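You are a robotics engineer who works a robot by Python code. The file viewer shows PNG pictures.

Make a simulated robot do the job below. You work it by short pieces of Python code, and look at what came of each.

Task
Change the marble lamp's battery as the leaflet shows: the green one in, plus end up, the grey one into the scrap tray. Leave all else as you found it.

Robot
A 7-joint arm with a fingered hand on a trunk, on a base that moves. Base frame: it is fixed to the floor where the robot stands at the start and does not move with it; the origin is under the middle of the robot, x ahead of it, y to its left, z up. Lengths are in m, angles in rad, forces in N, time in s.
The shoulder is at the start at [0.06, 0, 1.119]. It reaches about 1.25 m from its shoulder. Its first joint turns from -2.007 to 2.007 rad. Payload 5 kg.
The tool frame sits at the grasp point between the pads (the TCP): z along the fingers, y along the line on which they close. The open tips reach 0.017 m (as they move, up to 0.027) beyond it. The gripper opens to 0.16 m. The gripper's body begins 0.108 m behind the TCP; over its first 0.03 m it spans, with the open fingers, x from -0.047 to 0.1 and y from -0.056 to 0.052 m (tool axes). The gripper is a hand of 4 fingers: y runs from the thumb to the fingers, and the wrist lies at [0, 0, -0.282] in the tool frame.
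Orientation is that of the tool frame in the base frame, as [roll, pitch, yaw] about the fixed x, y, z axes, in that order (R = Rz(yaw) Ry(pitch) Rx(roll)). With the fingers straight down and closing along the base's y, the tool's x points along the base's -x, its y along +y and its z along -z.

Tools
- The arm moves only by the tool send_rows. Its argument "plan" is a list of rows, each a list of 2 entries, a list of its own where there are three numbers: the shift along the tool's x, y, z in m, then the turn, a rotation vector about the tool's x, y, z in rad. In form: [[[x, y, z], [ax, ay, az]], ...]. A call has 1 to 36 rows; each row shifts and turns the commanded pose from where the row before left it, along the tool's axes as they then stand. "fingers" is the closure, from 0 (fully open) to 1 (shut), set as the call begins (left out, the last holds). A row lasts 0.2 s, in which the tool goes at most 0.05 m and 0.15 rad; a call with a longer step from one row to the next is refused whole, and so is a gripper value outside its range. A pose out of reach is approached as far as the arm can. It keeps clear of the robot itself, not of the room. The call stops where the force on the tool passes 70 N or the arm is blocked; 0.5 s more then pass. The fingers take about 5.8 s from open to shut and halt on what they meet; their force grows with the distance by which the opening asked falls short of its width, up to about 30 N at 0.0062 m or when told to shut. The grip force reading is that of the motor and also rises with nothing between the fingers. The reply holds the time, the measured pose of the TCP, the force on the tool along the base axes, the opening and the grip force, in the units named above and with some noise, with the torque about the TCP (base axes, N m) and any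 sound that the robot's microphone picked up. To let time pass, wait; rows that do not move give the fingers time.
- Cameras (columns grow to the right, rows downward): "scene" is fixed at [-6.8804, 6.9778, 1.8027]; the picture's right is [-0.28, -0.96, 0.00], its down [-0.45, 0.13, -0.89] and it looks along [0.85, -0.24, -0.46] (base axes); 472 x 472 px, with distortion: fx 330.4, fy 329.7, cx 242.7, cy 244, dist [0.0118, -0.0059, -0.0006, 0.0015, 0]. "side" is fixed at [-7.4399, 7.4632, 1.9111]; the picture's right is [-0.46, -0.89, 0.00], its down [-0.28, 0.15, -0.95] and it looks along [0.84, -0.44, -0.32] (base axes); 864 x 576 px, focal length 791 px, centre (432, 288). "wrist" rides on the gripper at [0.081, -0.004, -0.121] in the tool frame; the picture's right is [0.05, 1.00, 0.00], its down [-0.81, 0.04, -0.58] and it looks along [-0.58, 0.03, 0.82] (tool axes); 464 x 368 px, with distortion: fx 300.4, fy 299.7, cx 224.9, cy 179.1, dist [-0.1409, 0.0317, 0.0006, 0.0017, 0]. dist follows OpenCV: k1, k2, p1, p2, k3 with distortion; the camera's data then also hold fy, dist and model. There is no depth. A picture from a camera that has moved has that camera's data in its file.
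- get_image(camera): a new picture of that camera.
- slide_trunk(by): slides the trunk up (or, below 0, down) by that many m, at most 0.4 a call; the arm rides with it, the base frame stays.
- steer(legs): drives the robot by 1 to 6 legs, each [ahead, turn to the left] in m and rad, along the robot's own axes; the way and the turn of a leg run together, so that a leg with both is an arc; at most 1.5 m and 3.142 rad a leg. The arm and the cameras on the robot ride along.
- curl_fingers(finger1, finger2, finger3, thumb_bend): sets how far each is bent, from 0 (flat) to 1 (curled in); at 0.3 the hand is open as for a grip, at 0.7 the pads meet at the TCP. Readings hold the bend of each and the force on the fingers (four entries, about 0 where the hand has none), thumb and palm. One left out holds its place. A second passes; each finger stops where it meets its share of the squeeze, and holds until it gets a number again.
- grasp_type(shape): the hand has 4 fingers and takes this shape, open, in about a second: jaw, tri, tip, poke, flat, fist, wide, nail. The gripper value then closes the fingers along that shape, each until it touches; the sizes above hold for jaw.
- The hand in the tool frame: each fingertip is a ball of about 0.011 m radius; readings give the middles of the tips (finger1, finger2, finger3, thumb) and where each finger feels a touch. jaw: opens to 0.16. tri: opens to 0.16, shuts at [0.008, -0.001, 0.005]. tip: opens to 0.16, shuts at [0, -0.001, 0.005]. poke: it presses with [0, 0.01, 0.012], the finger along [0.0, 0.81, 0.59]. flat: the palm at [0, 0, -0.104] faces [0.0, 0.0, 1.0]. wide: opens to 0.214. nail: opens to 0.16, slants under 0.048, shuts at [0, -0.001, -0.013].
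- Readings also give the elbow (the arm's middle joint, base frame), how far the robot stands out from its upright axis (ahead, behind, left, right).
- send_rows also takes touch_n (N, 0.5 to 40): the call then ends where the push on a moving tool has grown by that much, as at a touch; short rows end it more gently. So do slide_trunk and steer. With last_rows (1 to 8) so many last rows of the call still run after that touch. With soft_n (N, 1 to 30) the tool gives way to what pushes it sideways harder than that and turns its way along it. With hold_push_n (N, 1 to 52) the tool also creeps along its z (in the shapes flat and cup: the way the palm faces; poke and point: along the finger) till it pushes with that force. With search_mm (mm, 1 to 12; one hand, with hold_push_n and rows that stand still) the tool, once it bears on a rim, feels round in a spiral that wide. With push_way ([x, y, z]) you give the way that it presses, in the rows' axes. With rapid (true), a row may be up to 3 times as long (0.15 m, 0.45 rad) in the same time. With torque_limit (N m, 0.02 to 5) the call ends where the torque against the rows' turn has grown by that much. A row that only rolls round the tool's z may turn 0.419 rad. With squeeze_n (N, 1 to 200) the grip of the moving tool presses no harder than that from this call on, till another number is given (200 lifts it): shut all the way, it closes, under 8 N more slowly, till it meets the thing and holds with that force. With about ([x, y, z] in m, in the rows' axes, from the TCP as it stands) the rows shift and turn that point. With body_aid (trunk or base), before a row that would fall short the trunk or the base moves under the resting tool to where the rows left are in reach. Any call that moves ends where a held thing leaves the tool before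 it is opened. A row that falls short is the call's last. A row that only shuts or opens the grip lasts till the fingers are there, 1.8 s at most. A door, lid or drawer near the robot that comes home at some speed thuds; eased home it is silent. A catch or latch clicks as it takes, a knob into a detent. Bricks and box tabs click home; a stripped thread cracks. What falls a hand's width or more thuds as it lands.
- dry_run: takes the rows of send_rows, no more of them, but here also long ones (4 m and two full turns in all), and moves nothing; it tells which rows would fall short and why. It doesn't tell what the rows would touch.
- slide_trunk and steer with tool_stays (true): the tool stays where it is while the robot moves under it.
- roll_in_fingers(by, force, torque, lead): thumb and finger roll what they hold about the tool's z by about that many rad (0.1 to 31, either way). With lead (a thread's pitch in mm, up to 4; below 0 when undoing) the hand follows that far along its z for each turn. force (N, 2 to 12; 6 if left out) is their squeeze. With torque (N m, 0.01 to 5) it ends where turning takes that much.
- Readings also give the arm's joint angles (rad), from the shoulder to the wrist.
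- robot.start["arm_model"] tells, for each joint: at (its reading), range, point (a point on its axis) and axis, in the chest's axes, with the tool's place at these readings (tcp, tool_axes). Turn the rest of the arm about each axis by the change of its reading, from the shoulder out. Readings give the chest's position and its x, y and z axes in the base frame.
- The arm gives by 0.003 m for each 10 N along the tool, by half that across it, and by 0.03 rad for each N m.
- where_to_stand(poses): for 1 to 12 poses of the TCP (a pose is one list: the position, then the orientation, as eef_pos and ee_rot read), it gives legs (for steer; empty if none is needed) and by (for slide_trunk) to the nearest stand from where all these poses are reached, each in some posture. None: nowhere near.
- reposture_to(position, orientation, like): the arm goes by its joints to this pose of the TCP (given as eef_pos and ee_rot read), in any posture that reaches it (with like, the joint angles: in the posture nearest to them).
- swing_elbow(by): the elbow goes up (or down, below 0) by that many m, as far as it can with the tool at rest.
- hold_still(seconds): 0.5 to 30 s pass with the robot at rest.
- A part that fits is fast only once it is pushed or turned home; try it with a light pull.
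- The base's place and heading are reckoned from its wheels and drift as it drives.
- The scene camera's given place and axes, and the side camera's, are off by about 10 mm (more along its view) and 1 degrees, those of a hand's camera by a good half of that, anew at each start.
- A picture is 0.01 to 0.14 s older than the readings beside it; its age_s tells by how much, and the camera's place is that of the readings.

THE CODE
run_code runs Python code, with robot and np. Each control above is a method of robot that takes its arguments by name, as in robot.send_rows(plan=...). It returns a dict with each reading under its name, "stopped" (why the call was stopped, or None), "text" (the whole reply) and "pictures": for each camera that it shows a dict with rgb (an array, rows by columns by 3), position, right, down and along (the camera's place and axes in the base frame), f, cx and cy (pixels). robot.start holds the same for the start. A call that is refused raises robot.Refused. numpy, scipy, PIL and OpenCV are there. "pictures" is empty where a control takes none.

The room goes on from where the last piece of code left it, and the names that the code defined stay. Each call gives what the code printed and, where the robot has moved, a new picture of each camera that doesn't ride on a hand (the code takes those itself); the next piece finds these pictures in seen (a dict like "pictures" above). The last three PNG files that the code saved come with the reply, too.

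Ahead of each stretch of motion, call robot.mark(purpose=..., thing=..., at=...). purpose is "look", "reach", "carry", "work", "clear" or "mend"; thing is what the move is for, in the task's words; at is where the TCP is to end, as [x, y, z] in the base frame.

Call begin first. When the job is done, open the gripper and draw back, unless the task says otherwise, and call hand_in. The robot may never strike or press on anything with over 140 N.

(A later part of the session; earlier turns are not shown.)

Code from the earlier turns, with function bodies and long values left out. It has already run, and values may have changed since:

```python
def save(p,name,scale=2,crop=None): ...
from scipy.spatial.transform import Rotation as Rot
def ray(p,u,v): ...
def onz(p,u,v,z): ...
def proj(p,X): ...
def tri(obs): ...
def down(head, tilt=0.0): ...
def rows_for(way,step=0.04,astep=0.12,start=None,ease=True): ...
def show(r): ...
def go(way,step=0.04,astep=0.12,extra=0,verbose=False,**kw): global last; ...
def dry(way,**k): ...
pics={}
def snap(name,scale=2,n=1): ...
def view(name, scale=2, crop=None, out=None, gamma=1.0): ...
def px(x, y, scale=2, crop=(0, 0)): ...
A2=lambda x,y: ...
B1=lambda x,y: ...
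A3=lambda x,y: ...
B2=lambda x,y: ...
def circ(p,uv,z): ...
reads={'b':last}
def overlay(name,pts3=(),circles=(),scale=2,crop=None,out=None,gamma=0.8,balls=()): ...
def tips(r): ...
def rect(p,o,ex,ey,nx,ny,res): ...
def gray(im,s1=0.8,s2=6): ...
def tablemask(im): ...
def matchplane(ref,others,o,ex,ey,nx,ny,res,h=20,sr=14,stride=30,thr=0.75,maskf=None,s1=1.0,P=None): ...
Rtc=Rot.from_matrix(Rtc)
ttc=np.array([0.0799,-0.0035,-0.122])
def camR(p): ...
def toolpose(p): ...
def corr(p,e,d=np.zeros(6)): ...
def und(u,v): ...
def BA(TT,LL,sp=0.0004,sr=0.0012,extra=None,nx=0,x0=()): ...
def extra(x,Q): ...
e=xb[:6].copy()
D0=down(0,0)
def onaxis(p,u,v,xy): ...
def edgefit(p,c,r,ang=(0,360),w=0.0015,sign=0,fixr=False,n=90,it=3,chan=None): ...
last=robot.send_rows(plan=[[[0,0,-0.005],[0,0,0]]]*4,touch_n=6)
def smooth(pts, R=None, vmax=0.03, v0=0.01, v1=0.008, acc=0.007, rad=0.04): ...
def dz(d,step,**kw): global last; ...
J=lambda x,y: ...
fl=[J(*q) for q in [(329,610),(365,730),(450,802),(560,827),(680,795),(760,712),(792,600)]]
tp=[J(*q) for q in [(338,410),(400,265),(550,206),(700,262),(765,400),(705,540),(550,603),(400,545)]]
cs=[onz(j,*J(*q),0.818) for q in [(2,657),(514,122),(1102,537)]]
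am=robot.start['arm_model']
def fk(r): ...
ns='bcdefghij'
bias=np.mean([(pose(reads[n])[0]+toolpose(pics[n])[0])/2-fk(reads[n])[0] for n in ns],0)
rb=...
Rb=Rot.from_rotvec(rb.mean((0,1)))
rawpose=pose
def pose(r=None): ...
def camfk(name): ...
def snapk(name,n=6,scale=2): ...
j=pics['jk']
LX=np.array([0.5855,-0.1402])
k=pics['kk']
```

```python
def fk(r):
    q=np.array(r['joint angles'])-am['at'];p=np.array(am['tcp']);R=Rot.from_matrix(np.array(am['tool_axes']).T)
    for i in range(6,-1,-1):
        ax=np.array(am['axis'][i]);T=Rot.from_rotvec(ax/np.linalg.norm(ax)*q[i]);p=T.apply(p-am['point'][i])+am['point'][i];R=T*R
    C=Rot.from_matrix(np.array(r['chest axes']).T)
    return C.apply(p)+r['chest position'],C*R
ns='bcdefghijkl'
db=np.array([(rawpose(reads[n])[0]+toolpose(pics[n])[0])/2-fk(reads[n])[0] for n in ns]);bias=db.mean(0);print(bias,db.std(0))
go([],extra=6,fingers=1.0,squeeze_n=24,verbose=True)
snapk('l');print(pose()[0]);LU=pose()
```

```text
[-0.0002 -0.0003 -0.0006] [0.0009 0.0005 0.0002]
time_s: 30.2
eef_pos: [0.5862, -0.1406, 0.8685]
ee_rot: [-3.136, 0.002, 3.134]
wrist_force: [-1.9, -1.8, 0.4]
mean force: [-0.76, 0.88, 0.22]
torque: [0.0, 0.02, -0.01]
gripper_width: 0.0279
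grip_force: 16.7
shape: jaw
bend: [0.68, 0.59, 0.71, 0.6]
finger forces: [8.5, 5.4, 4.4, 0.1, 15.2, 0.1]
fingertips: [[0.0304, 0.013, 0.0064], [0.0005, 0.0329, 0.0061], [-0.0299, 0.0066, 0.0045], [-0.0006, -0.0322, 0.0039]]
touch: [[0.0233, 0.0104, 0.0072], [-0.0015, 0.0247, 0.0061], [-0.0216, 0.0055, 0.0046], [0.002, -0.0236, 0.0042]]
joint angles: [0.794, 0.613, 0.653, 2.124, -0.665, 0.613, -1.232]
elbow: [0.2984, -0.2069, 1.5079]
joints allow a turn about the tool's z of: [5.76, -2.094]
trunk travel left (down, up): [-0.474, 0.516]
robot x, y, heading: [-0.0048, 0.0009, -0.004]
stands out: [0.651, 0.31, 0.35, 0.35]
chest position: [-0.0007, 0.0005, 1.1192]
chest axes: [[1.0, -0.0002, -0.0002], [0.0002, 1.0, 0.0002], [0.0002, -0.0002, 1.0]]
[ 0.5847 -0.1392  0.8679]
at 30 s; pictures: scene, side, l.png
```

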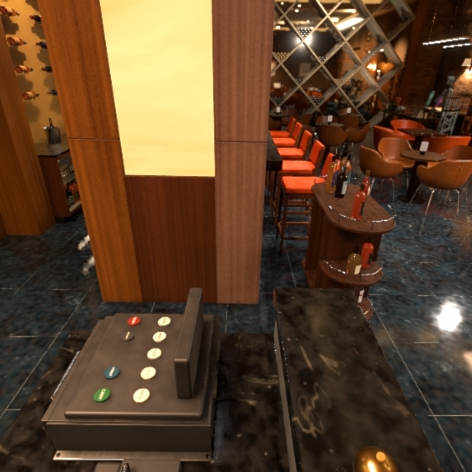

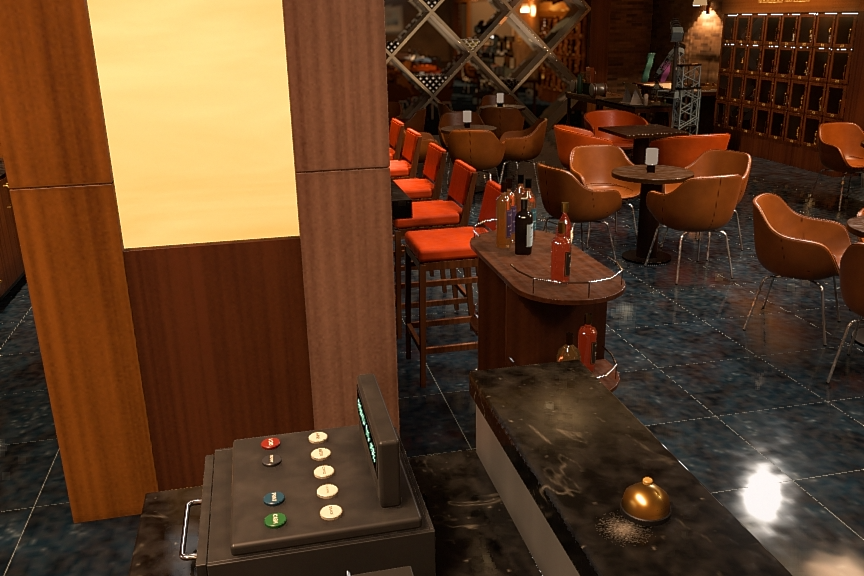

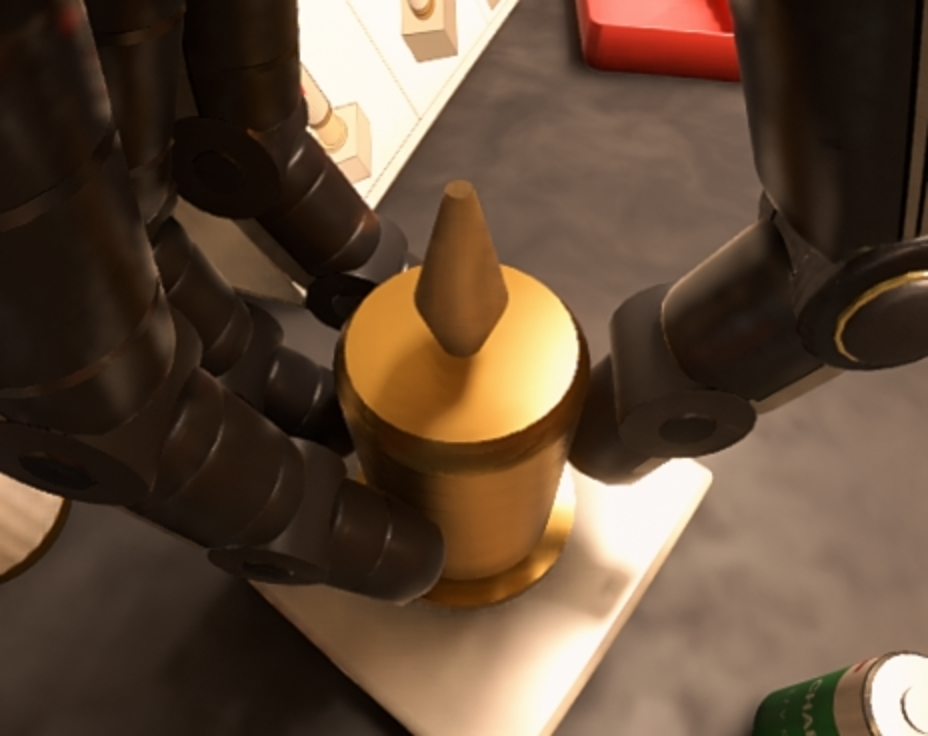

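```python
robot.mark(purpose='work',thing='light unit',at=[*LU[0][:2],0.882])
dz(0.014,0.002,touch_n=20,verbose=True)
snapk('m');print(pose()[0])
```

```text
time_s: 32.6
eef_pos: [0.5867, -0.1399, 0.8816]
ee_rot: [-3.135, 0.002, 3.135]
wrist_force: [-0.4, 0.3, -2.5]
torque: [-0.02, 0.05, -0.01]
gripper_width: 0.0278
grip_force: 23.8
shape: jaw
bend: [0.69, 0.58, 0.71, 0.6]
finger forces: [10.8, 8.3, 6.1, 0.0, 22.0, 0.0]
fingertips: [[0.0304, 0.013, 0.0064], [-0.0003, 0.033, 0.0063], [-0.0299, 0.0066, 0.0045], [-0.0001, -0.0321, 0.0042]]
touch: [[0.0226, 0.01, 0.0073], [-0.001, 0.0264, 0.006], [-0.0221, 0.0061, 0.0049], [0.0021, -0.0231, 0.0042]]
joint angles: [0.81, 0.592, 0.672, 2.122, -0.641, 0.634, -1.25]
elbow: [0.2905, -0.2026, 1.5127]
joints allow a turn about the tool's z of: [5.76, -2.094]
trunk travel left (down, up): [-0.474, 0.516]
robot x, y, heading: [-0.0048, 0.0009, -0.004]
stands out: [0.651, 0.31, 0.35, 0.35]
chest position: [-0.0007, 0.0006, 1.1193]
chest axes: [[1.0, 0.0, -0.0002], [0.0, 1.0, 0.0001], [0.0002, -0.0001, 1.0]]
heard: pop
[ 0.5845 -0.1397  0.8813]
at 33 s; pictures: scene, side, m.png
```

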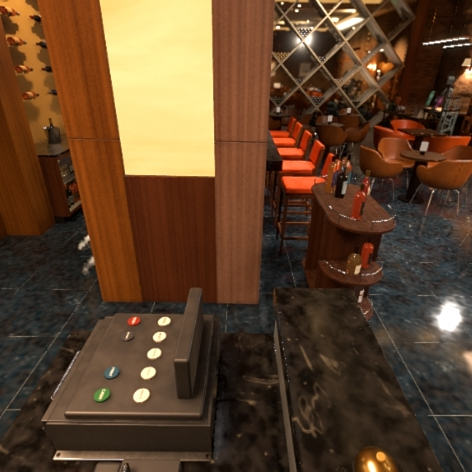

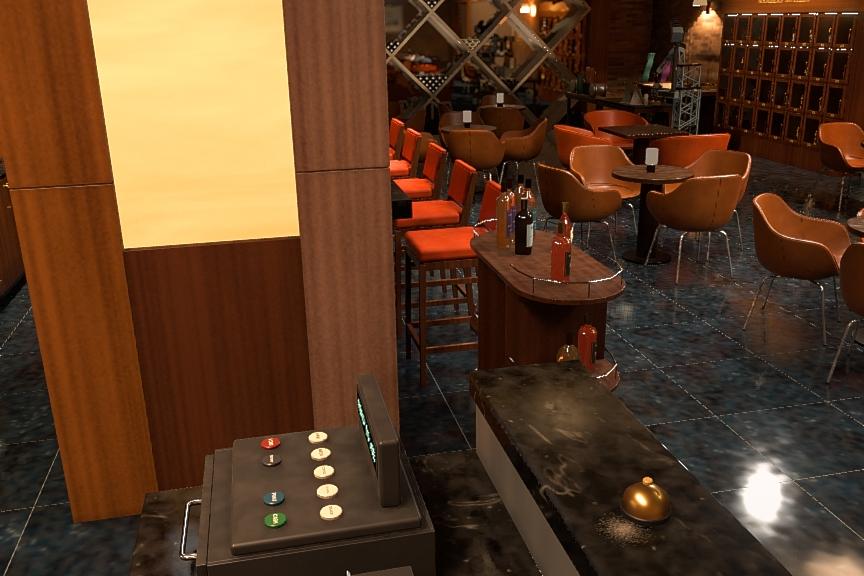

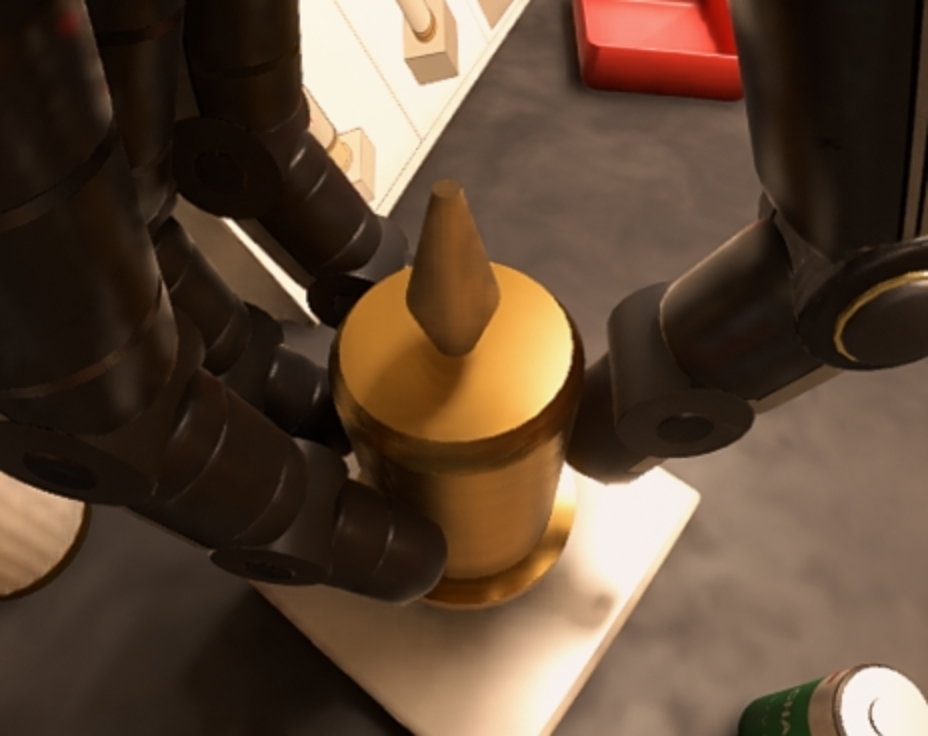

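```python
UP=np.array([0.70,-0.29])
p0=pose()[0]
way=smooth([[p0[0],p0[1],0.985],[*UP,0.965],[*UP,0.843]],vmax=0.03,v0=0.006,acc=0.004,rad=[0.035,0.07])
print(len(way));dry(way,step=0.05)
robot.mark(purpose='carry',thing='light unit',at=[*UP,0.83])
go(way,step=0.05,verbose=True)
snapk('n')
if not last['stopped'] and last['grip_force']>15:
    dz(-0.02,0.0025,touch_n=2.5);snapk('o');print(pose()[0])
```

```text
18
every row is in reach
fingertips at the last pose, as now bent (base frame): [[0.671, -0.277, 0.837], [0.701, -0.256, 0.838], [0.731, -0.283, 0.839], [0.701, -0.322, 0.84]]
time_s: 36.6
eef_pos: [0.7022, -0.2893, 0.8443]
ee_rot: [3.139, 0.004, -3.138]
wrist_force: [0.2, 0.5, -1.5]
torque: [0.02, 0.02, -0.01]
gripper_width: 0.0273
grip_force: 24.1
shape: jaw
bend: [0.69, 0.58, 0.71, 0.6]
finger forces: [11.1, 8.7, 5.9, 0.0, 21.9, 0.1]
fingertips: [[0.0304, 0.013, 0.0064], [-0.0003, 0.033, 0.0063], [-0.0298, 0.0065, 0.0069], [-0.0001, -0.0321, 0.0042]]
touch: [[0.0231, 0.0103, 0.0075], [-0.0002, 0.0263, 0.0063], [-0.0223, 0.0061, 0.0056], [0.0021, -0.0217, 0.0042]]
joint angles: [0.867, 0.864, 0.637, 1.689, -0.668, 0.813, -1.499]
elbow: [0.3387, -0.2914, 1.4134]
joints allow a turn about the tool's z of: [5.76, -1.745]
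trunk travel left (down, up): [-0.474, 0.516]
robot x, y, heading: [-0.0048, 0.0009, -0.004]
stands out: [0.757, 0.31, 0.35, 0.379]
chest position: [0.0002, -0.0008, 1.1189]
chest axes: [[1.0, 0.0, -0.0002], [0.0, 1.0, 0.0002], [0.0002, -0.0002, 1.0]]
{'stopped': "stopped in row 8: the force on the tool changed by as much as was asked; the commanded pose now lies on the row's line, as far along as the tool got", 'time_s': 38.7, 'eef_pos': [0.7004, -0.2899, 0.8277], 'ee_rot': [3.139, 0.006, -3.138], 'wrist_force': [-0.2, -0.1, -1.4], 'torque': [0.02, 0.04, 0.02], 'gripper_width': 0.0275, 'grip_force': 24.0, 'finger forces': [11.7, 9.2, 5.9, 0.0, 22.7, 0.0], 'joint angles': [0.86, 0.883, 0.621, 1.689, -0.679, 0.792, -1.492]}
[ 0.7006 -0.2922  0.8283]
at 39 s; pictures: scene, side, n.png, o.png
```

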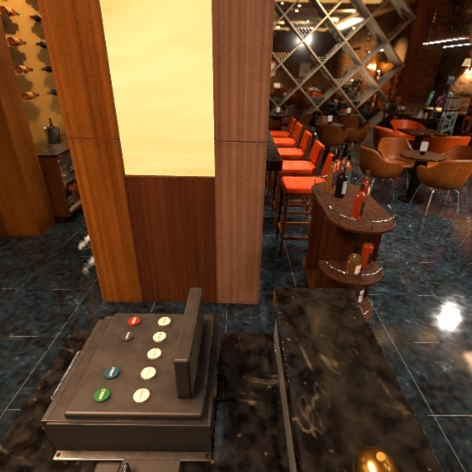

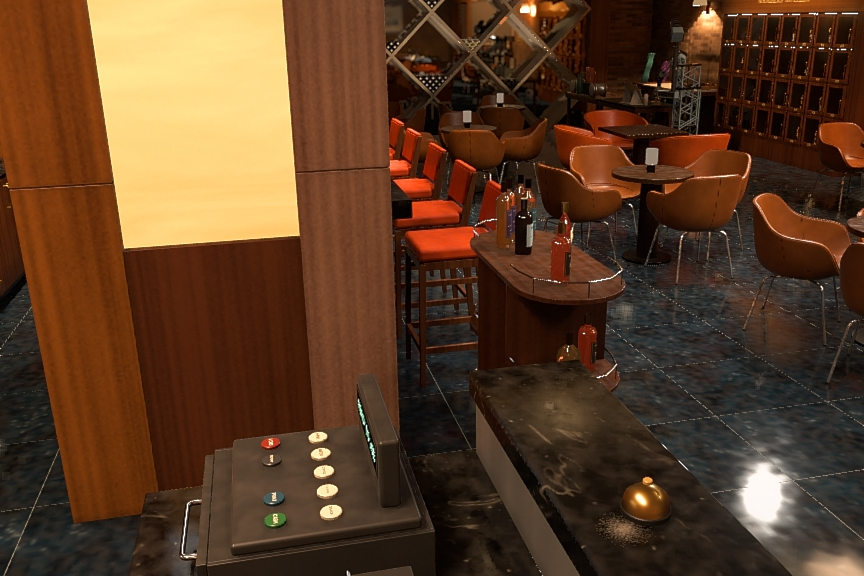

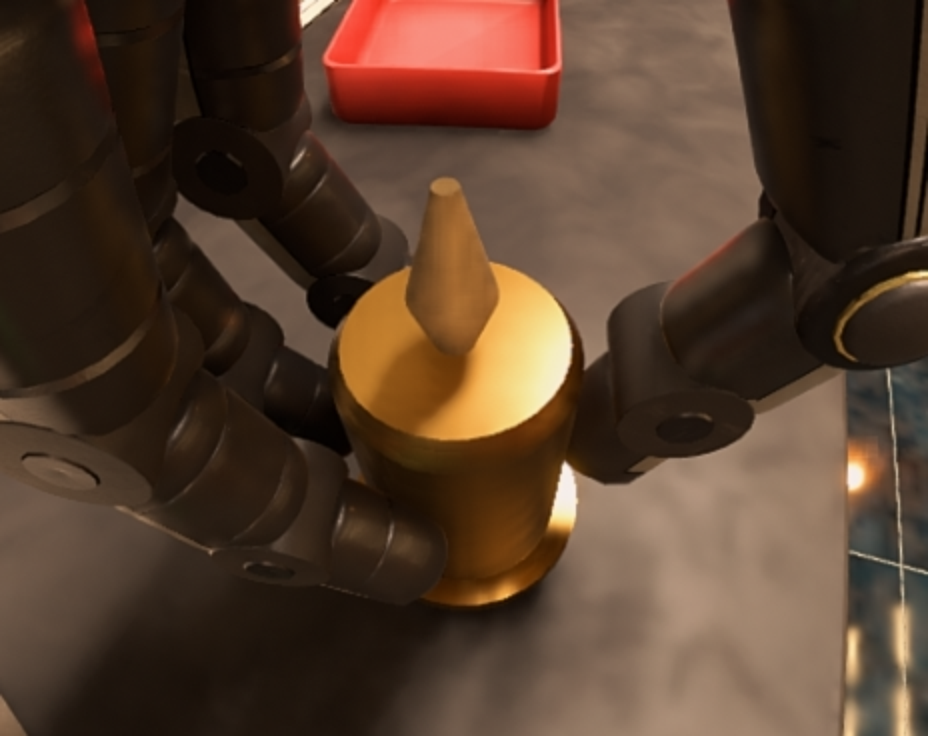

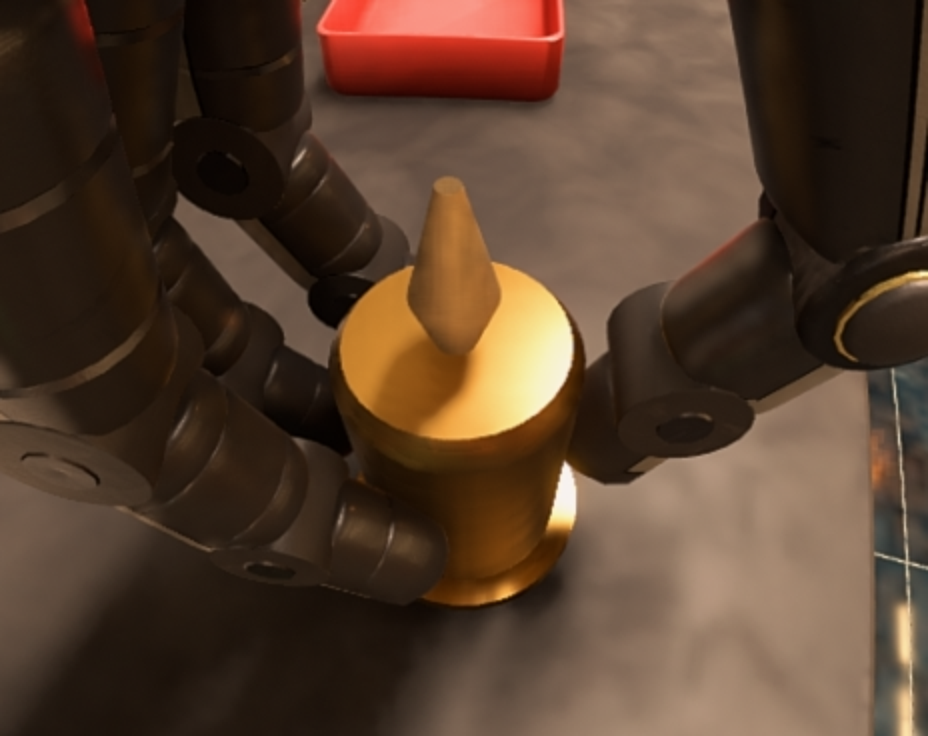

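```python
UPz=pose()[0]
robot.mark(purpose='clear',thing='light unit',at=[*UP,0.93])
go([],extra=1,fingers=0.52)
snapk('p')
if last['gripper_width']>0.068:
    robot.mark(purpose='reach',thing='grey battery',at=[0.585,-0.140,0.918])
    go(smooth([[*UPz[:2],0.945],[0.585,-0.140,0.945],[0.585,-0.140,0.918]],rad=0.03,vmax=0.035),step=0.05)
    snapk('q');print(pose()[0])
    view('q',7,(160,200,310,350),'q1.png',0.8)
```

```text
{'stopped': None, 'time_s': 40.6, 'eef_pos': [0.7005, -0.29, 0.8275], 'ee_rot': [3.139, 0.006, -3.138], 'wrist_force': [0.4, -0.1, -0.9], 'torque': [0.0, 0.0, 0.01], 'gripper_width': 0.0834, 'grip_force': 0.0, 'finger forces': [0.1, 0.0, 0.0, 0.0, 0.0, 0.0], 'joint angles': [0.859, 0.883, 0.621, 1.689, -0.681, 0.791, -1.491]}
{'stopped': None, 'time_s': 43.7, 'eef_pos': [0.585, -0.1393, 0.9175], 'ee_rot': [3.138, -0.001, -3.139], 'wrist_force': [-0.7, -0.5, -0.9], 'torque': [-0.03, 0.02, -0.02], 'gripper_width': 0.0777, 'grip_force': 0.1, 'finger forces': [0.1, 0.0, 0.0, 0.0, 0.0, 0.0], 'joint angles': [0.862, 0.539, 0.733, 2.11, -0.564, 0.695, -1.325]}
[ 0.5854 -0.1398  0.9179]
at 44 s; pictures: scene, side, p.png, q.png, q1.png
```

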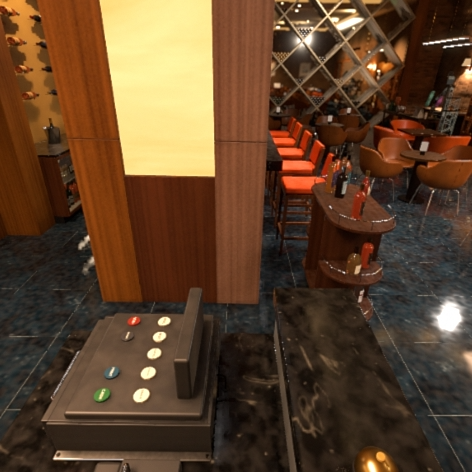

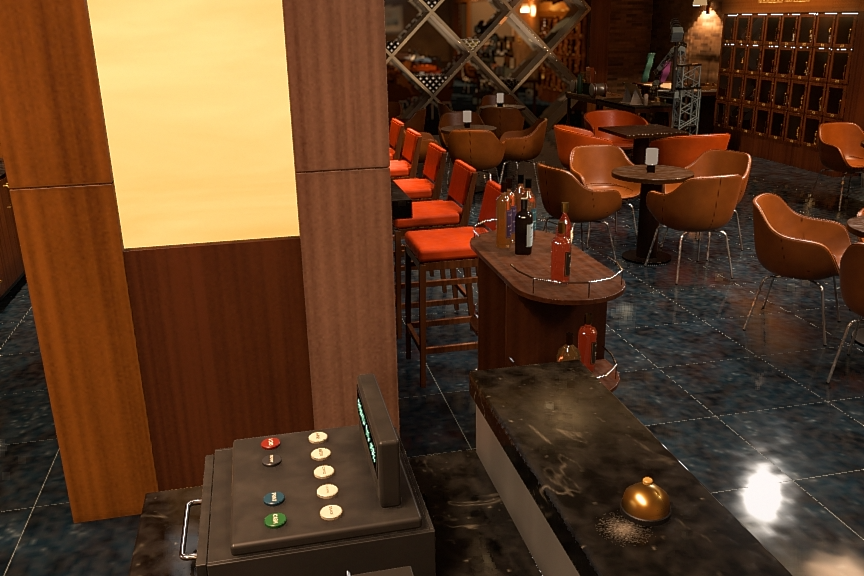

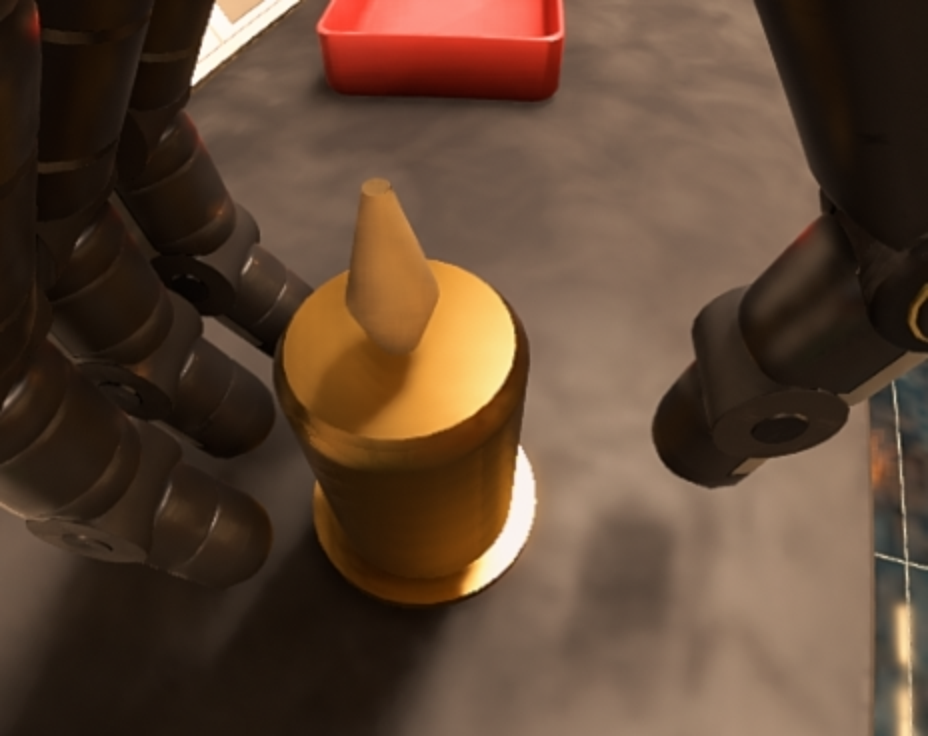

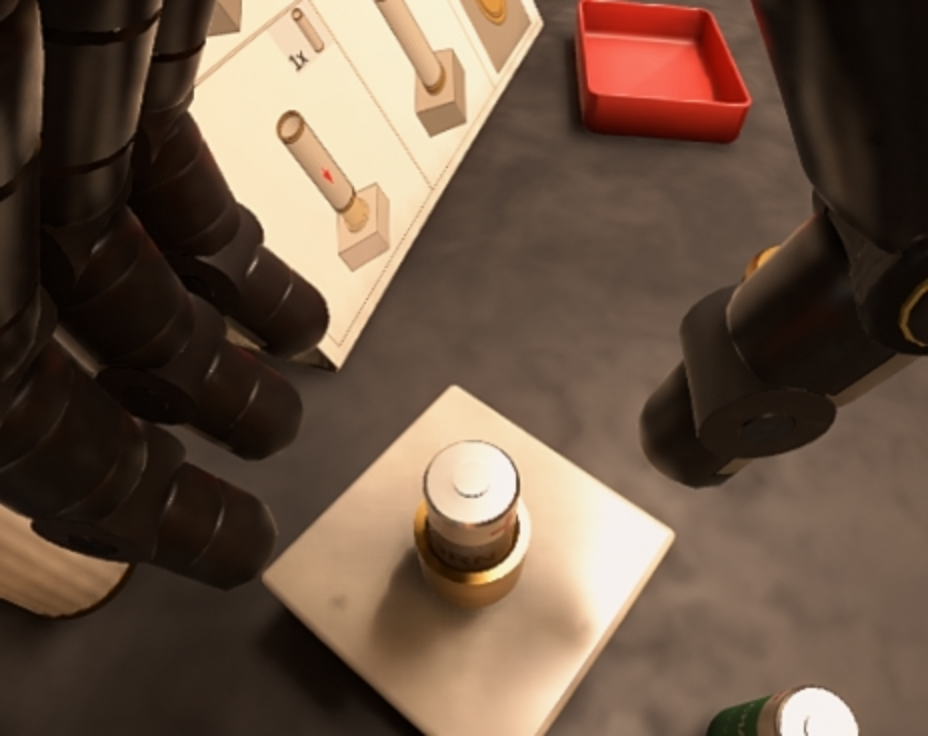

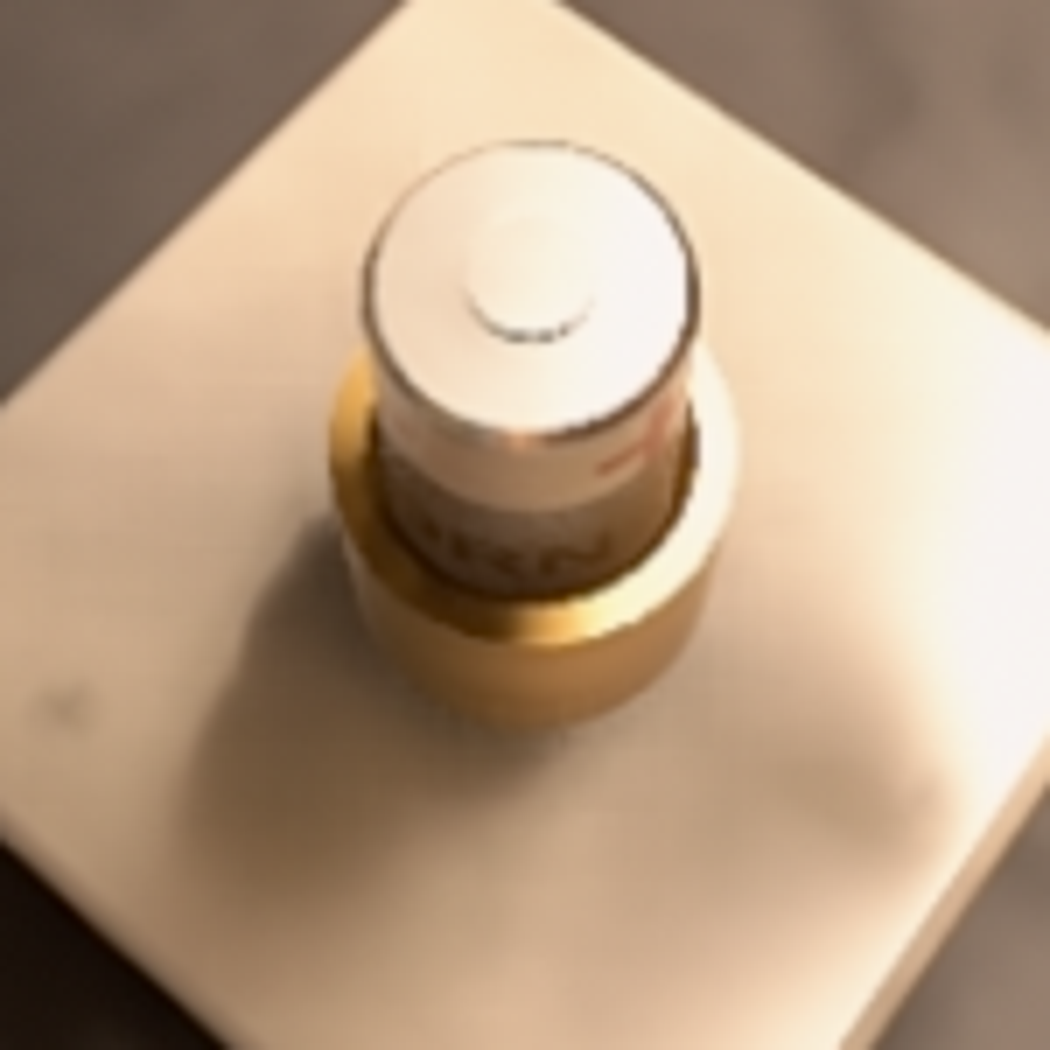

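```python
q=pics['qk'];Qp=lambda x,y:px(x,y,7,(160,200))
cs=[onz(q,*px(*v),0.818) for v in [(261,576),(455,383),(676,534)]];print(cs,(cs[0]+cs[2])/2)
rim=[Qp(*v) for v in [(345,372),(329,450),(360,555),(440,625),(535,645),(635,618),(712,545),(741,450),(722,370)]]
for z in (0.843,0.846,0.849): print('rim',z,circ(q,rim,z),circ(q,[Qp(*v) for v in [(371,440),(400,535),(470,592),(535,602),(610,585),(672,530),(700,440)]],z))
print('foot',circ(q,[Qp(*v) for v in [(385,665),(450,715),(535,733),(620,712),(680,660),(712,590)]],0.818))
bt=[Qp(*v) for v in [(363,295),(410,187),(530,140),(650,186),(701,295),(655,398),(530,443),(410,400)]]
for z in (0.876,0.879,0.882): print('bat',z,circ(q,bt,z))
print('unit',edgefit(pics['pk'],[0.70,-0.281,0.854],0.0218,w=0.002),edgefit(pics['ok'],[0.70,-0.291,0.854],0.0218,w=0.002))
for n in ns: pics[n+'k']=camfk(n)
view('q',8,(345,328,445,368),'q2.png');view('k',8,(364,318,464,368),'k2.png');view('m',8,(364,318,464,368),'m2.png')
```

```text
[array([ 0.5731, -0.0653,  0.818 ]), array([ 0.6616, -0.129 ,  0.818 ]), array([ 0.5975, -0.2167,  0.818 ])] [ 0.5853 -0.141   0.818 ]
rim 0.843 (array([ 0.588 , -0.1407,  0.0193]), np.float64(8.163625282028087e-05)) (array([ 0.588 , -0.1408,  0.0154]), np.float64(9.168795815457728e-05))
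rim 0.846 (array([ 0.5869, -0.1408,  0.019 ]), np.float64(8.033457272007229e-05)) (array([ 0.5868, -0.1409,  0.0152]), np.float64(9.022600483806258e-05))
rim 0.849 (array([ 0.5857, -0.1409,  0.0187]), np.float64(7.903289261986119e-05)) (array([ 0.5857, -0.141 ,  0.0149]), np.float64(8.8764051521548e-05))
foot (array([ 0.5858, -0.1405,  0.0191]), np.float64(4.3097790863081794e-05))
bat 0.876 (array([ 0.5885, -0.1406,  0.0135]), np.float64(0.00011170352299754483))
bat 0.879 (array([ 0.5871, -0.1407,  0.0133]), np.float64(0.00010954358440632702))
bat 0.882 (array([ 0.5857, -0.1408,  0.013 ]), np.float64(0.0001073836458150757))
unit (array([ 0.701 , -0.2794,  0.854 ]), 0.02172, 0.0, 79) (array([ 0.7011, -0.2905,  0.854 ]), 0.02175, 9e-05, 78)
at 44 s; pictures: q2.png, k2.png, m2.png
```

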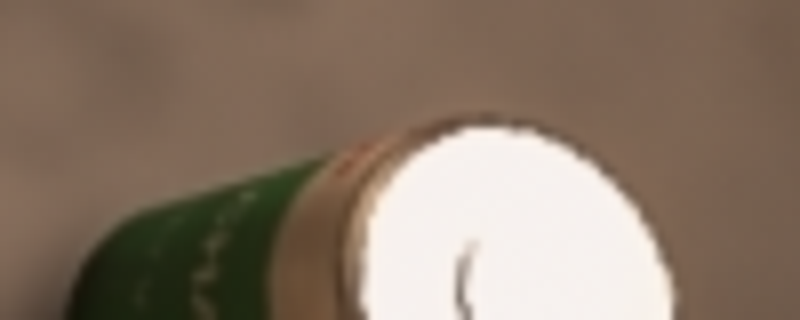

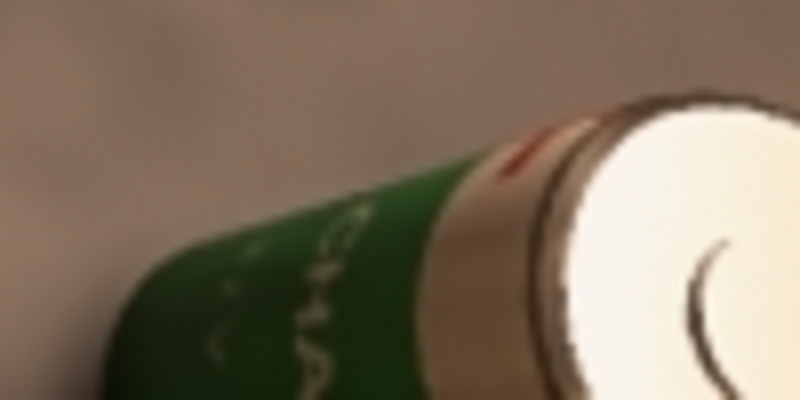

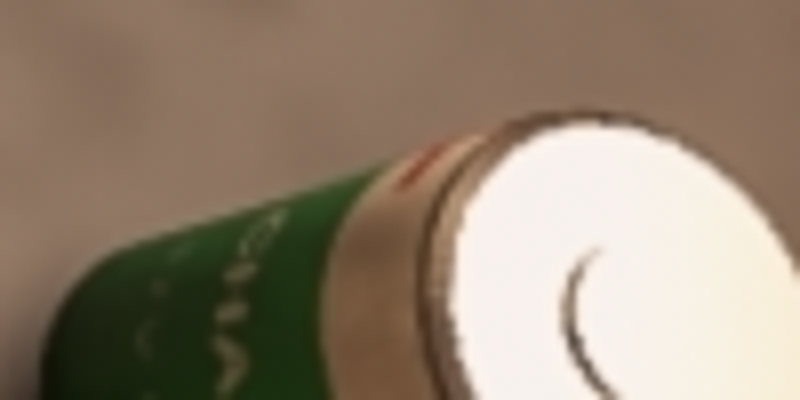

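```python
e[0]+=0.0015
for n in list(reads):
    if n!='w0': pics[n+'k']=camfk(n)
LX=np.array([0.5842,-0.1407])
robot.mark(purpose='reach',thing='grey battery',at=[*LX,0.873])
go(smooth([[*LX,0.90],[*LX,0.873]],vmax=0.01,v0=0.007,v1=0.005),step=0.05,fingers=0.72,squeeze_n=12,verbose=True)
snapk('r');print(pose()[0])
for z in (0.880,0.882): print(edgefit(pics['rk'],[*LX,z],0.0122,w=0.002,sign=-1))
```

```text
time_s: 45.3
eef_pos: [0.5846, -0.1377, 0.8744]
ee_rot: [3.142, 0.0, 3.134]
wrist_force: [0.1, 0.6, 0.7]
torque: [0.0, -0.04, 0.01]
gripper_width: 0.045
grip_force: 0.0
shape: jaw
bend: [0.6, 0.59, 0.59, 0.59]
finger forces: [0.0, 0.1, 0.0, 0.0, 0.1, 0.0]
fingertips: [[0.0294, 0.0324, 0.0061], [0.0003, 0.0325, 0.0062], [-0.0303, 0.0315, 0.0056], [0.0004, -0.0341, 0.0048]]
joint angles: [0.815, 0.602, 0.674, 2.126, -0.644, 0.625, -1.25]
elbow: [0.2947, -0.2059, 1.5084]
joints allow a turn about the tool's z of: [5.76, -2.094]
trunk travel left (down, up): [-0.473, 0.517]
robot x, y, heading: [-0.0048, 0.0009, -0.004]
stands out: [0.649, 0.31, 0.35, 0.35]
chest position: [0.0006, -0.0006, 1.1176]
chest axes: [[1.0, 0.0, 0.0], [0.0, 1.0, 0.0001], [0.0, -0.0001, 1.0]]
[ 0.5841 -0.1394  0.8744]
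(array([ 0.5869, -0.1408,  0.88  ]), 0.0125, 9e-05, 77)
(array([ 0.5855, -0.1409,  0.882 ]), 0.01227, 5e-05, 76)
at 45 s; pictures: scene, side, r.png
```

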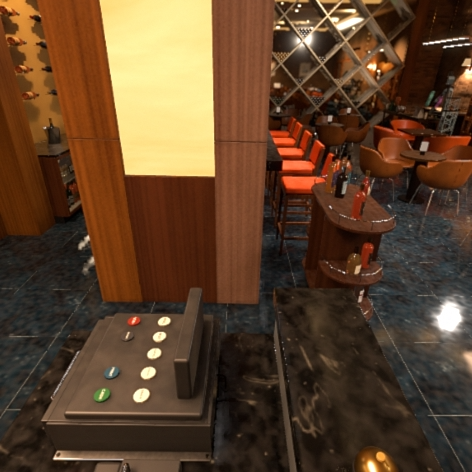

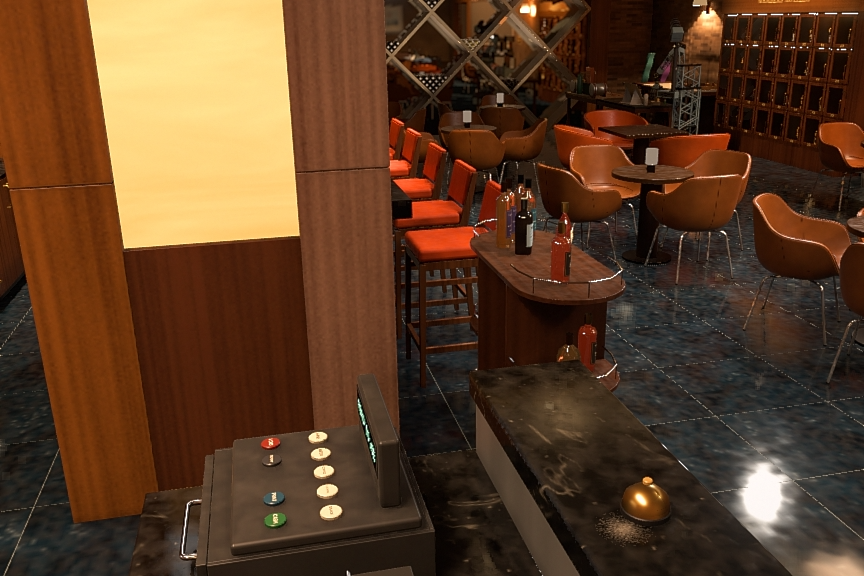

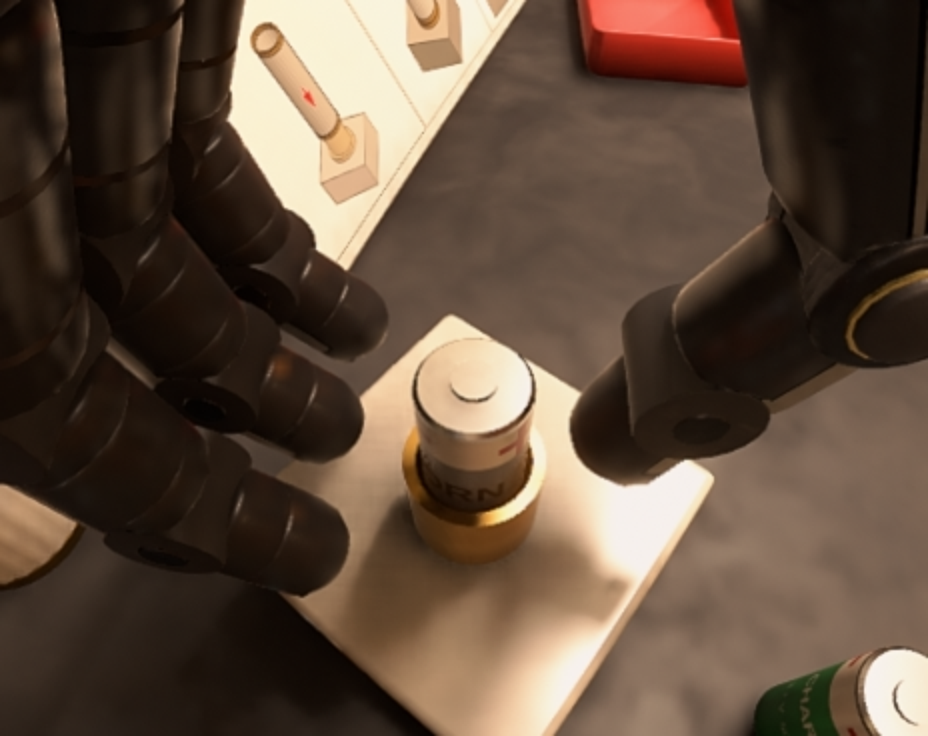

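```python
last=robot.curl_fingers(finger2=0.72,thumb_bend=0.72);print(last['text'])
snapk('s');print(pose()[0])
print(edgefit(pics['sk'],[*LX,0.883],0.0122,w=0.002,sign=-1))
```

```text
time_s: 46.6
eef_pos: [0.5832, -0.1394, 0.8754]
ee_rot: [-3.14, 0.0, 3.134]
wrist_force: [-0.4, -4.5, 2.5]
mean force: [-0.08, -0.95, 0.44]
torque: [-0.03, 0.01, -0.01]
gripper_width: 0.0461
grip_force: 5.2
shape: fingers
bend: [0.59, 0.63, 0.59, 0.67]
finger forces: [0.0, 2.9, 0.0, 0.0, 6.8, 0.1]
fingertips: [[0.0304, 0.0332, 0.0061], [-0.0004, 0.0243, 0.0071], [-0.0297, 0.033, 0.0057], [0.0003, -0.02, 0.0051]]
touch: [-, [-0.0009, 0.0163, 0.0061], -, [0.0004, -0.011, 0.0058]]
joint angles: [0.815, 0.6, 0.674, 2.126, -0.646, 0.625, -1.25]
elbow: [0.2907, -0.2064, 1.5092]
trunk travel left (down, up): [-0.473, 0.517]
robot x, y, heading: [-0.0048, 0.0009, -0.004]
stands out: [0.649, 0.31, 0.35, 0.35]
chest position: [0.0006, -0.0008, 1.1176]
chest axes: [[1.0, -0.0002, 0.0], [0.0002, 1.0, 0.0002], [0.0, -0.0002, 1.0]]
[ 0.5845 -0.1404  0.8753]
(array([ 0.5855, -0.1388,  0.883 ]), 0.01351, 0.00062, 60)
at 47 s; pictures: scene, side, s.png
```

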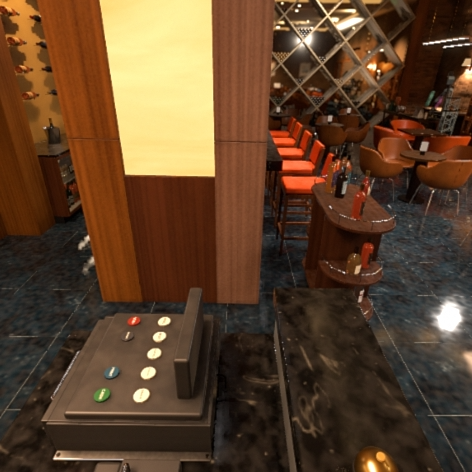

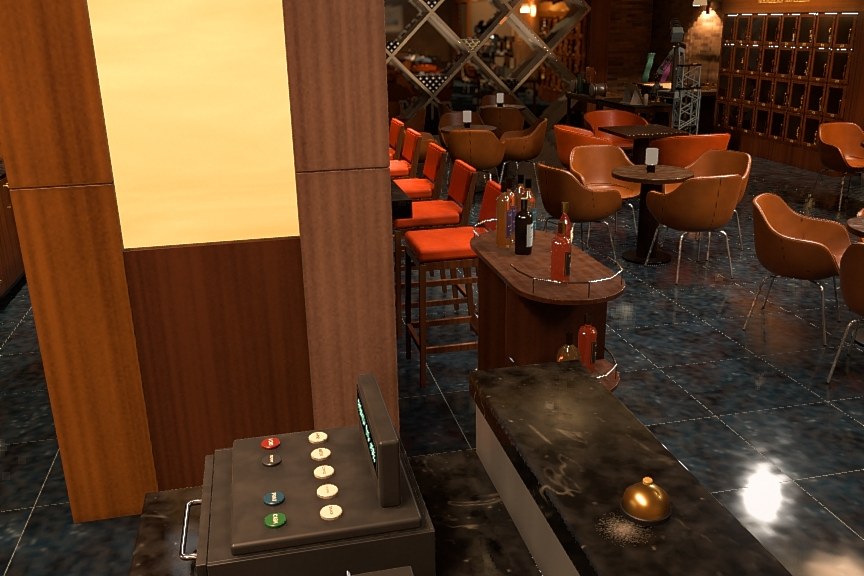

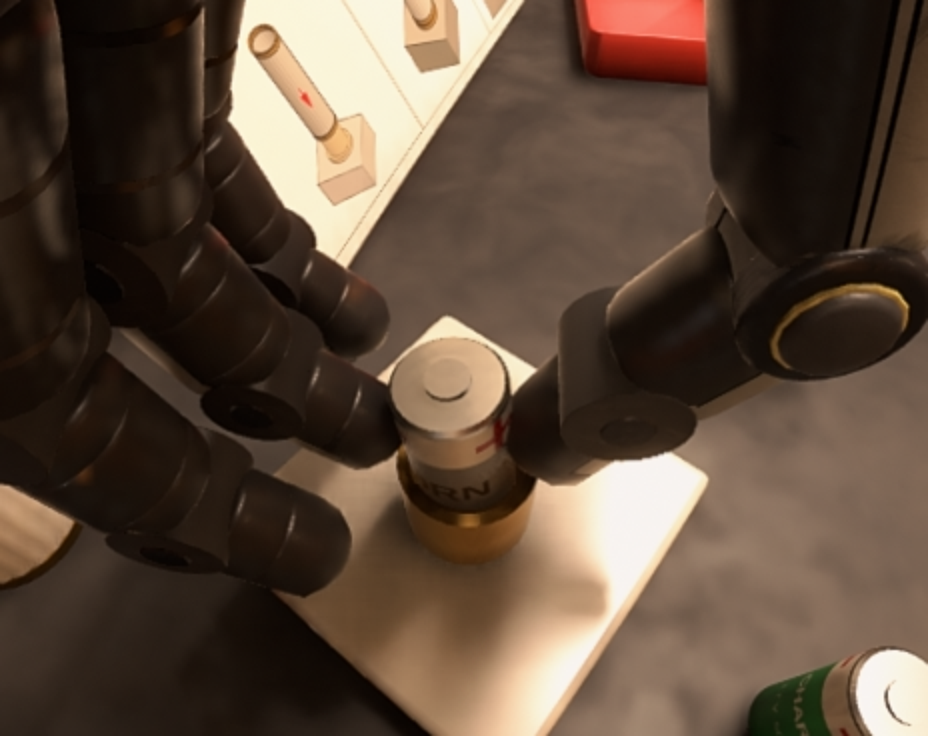

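```python
robot.mark(purpose='carry',thing='grey battery',at=[0.584,-0.143,0.92])
Z=[0,0,0]
last=robot.send_rows(plan=[[[0,-0.003,-0.001],Z],[[0,-0.0008,-0.003],Z]]+[[[0,0,-0.005],Z]]*2+[[[0,0,-0.008],Z]]*4);print(last['text'])
snapk('t');print(pose()[0])
view('t',7,(160,150,310,310),'t1.png',0.7)
```

```text
time_s: 48.7
eef_pos: [0.5843, -0.1421, 0.9203]
ee_rot: [3.142, 0.0, 3.134]
wrist_force: [-0.2, 0.3, -0.4]
torque: [0.01, -0.01, 0.02]
gripper_width: 0.0436
grip_force: 5.1
shape: fingers
bend: [0.59, 0.61, 0.59, 0.69]
finger forces: [0.0, 5.1, 0.1, 0.0, 5.1, 0.1]
fingertips: [[0.0304, 0.0332, 0.0061], [-0.0003, 0.0267, 0.0081], [-0.0297, 0.033, 0.0057], [-0.0002, -0.0167, 0.0052]]
touch: [-, [-0.0012, 0.019, 0.0071], -, [0.0001, -0.0073, 0.0072]]
joint angles: [0.878, 0.536, 0.744, 2.108, -0.562, 0.702, -1.326]
elbow: [0.264, -0.1958, 1.5303]
joints allow a turn about the tool's z of: [5.76, -2.094]
trunk travel left (down, up): [-0.473, 0.517]
robot x, y, heading: [-0.0048, 0.0009, -0.004]
stands out: [0.648, 0.31, 0.35, 0.35]
chest position: [0.0008, -0.0006, 1.1176]
chest axes: [[1.0, 0.0, -0.0002], [0.0, 1.0, 0.0001], [0.0002, -0.0001, 1.0]]
[ 0.5854 -0.1434  0.9203]
at 49 s; pictures: scene, side, t.png, t1.png
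```

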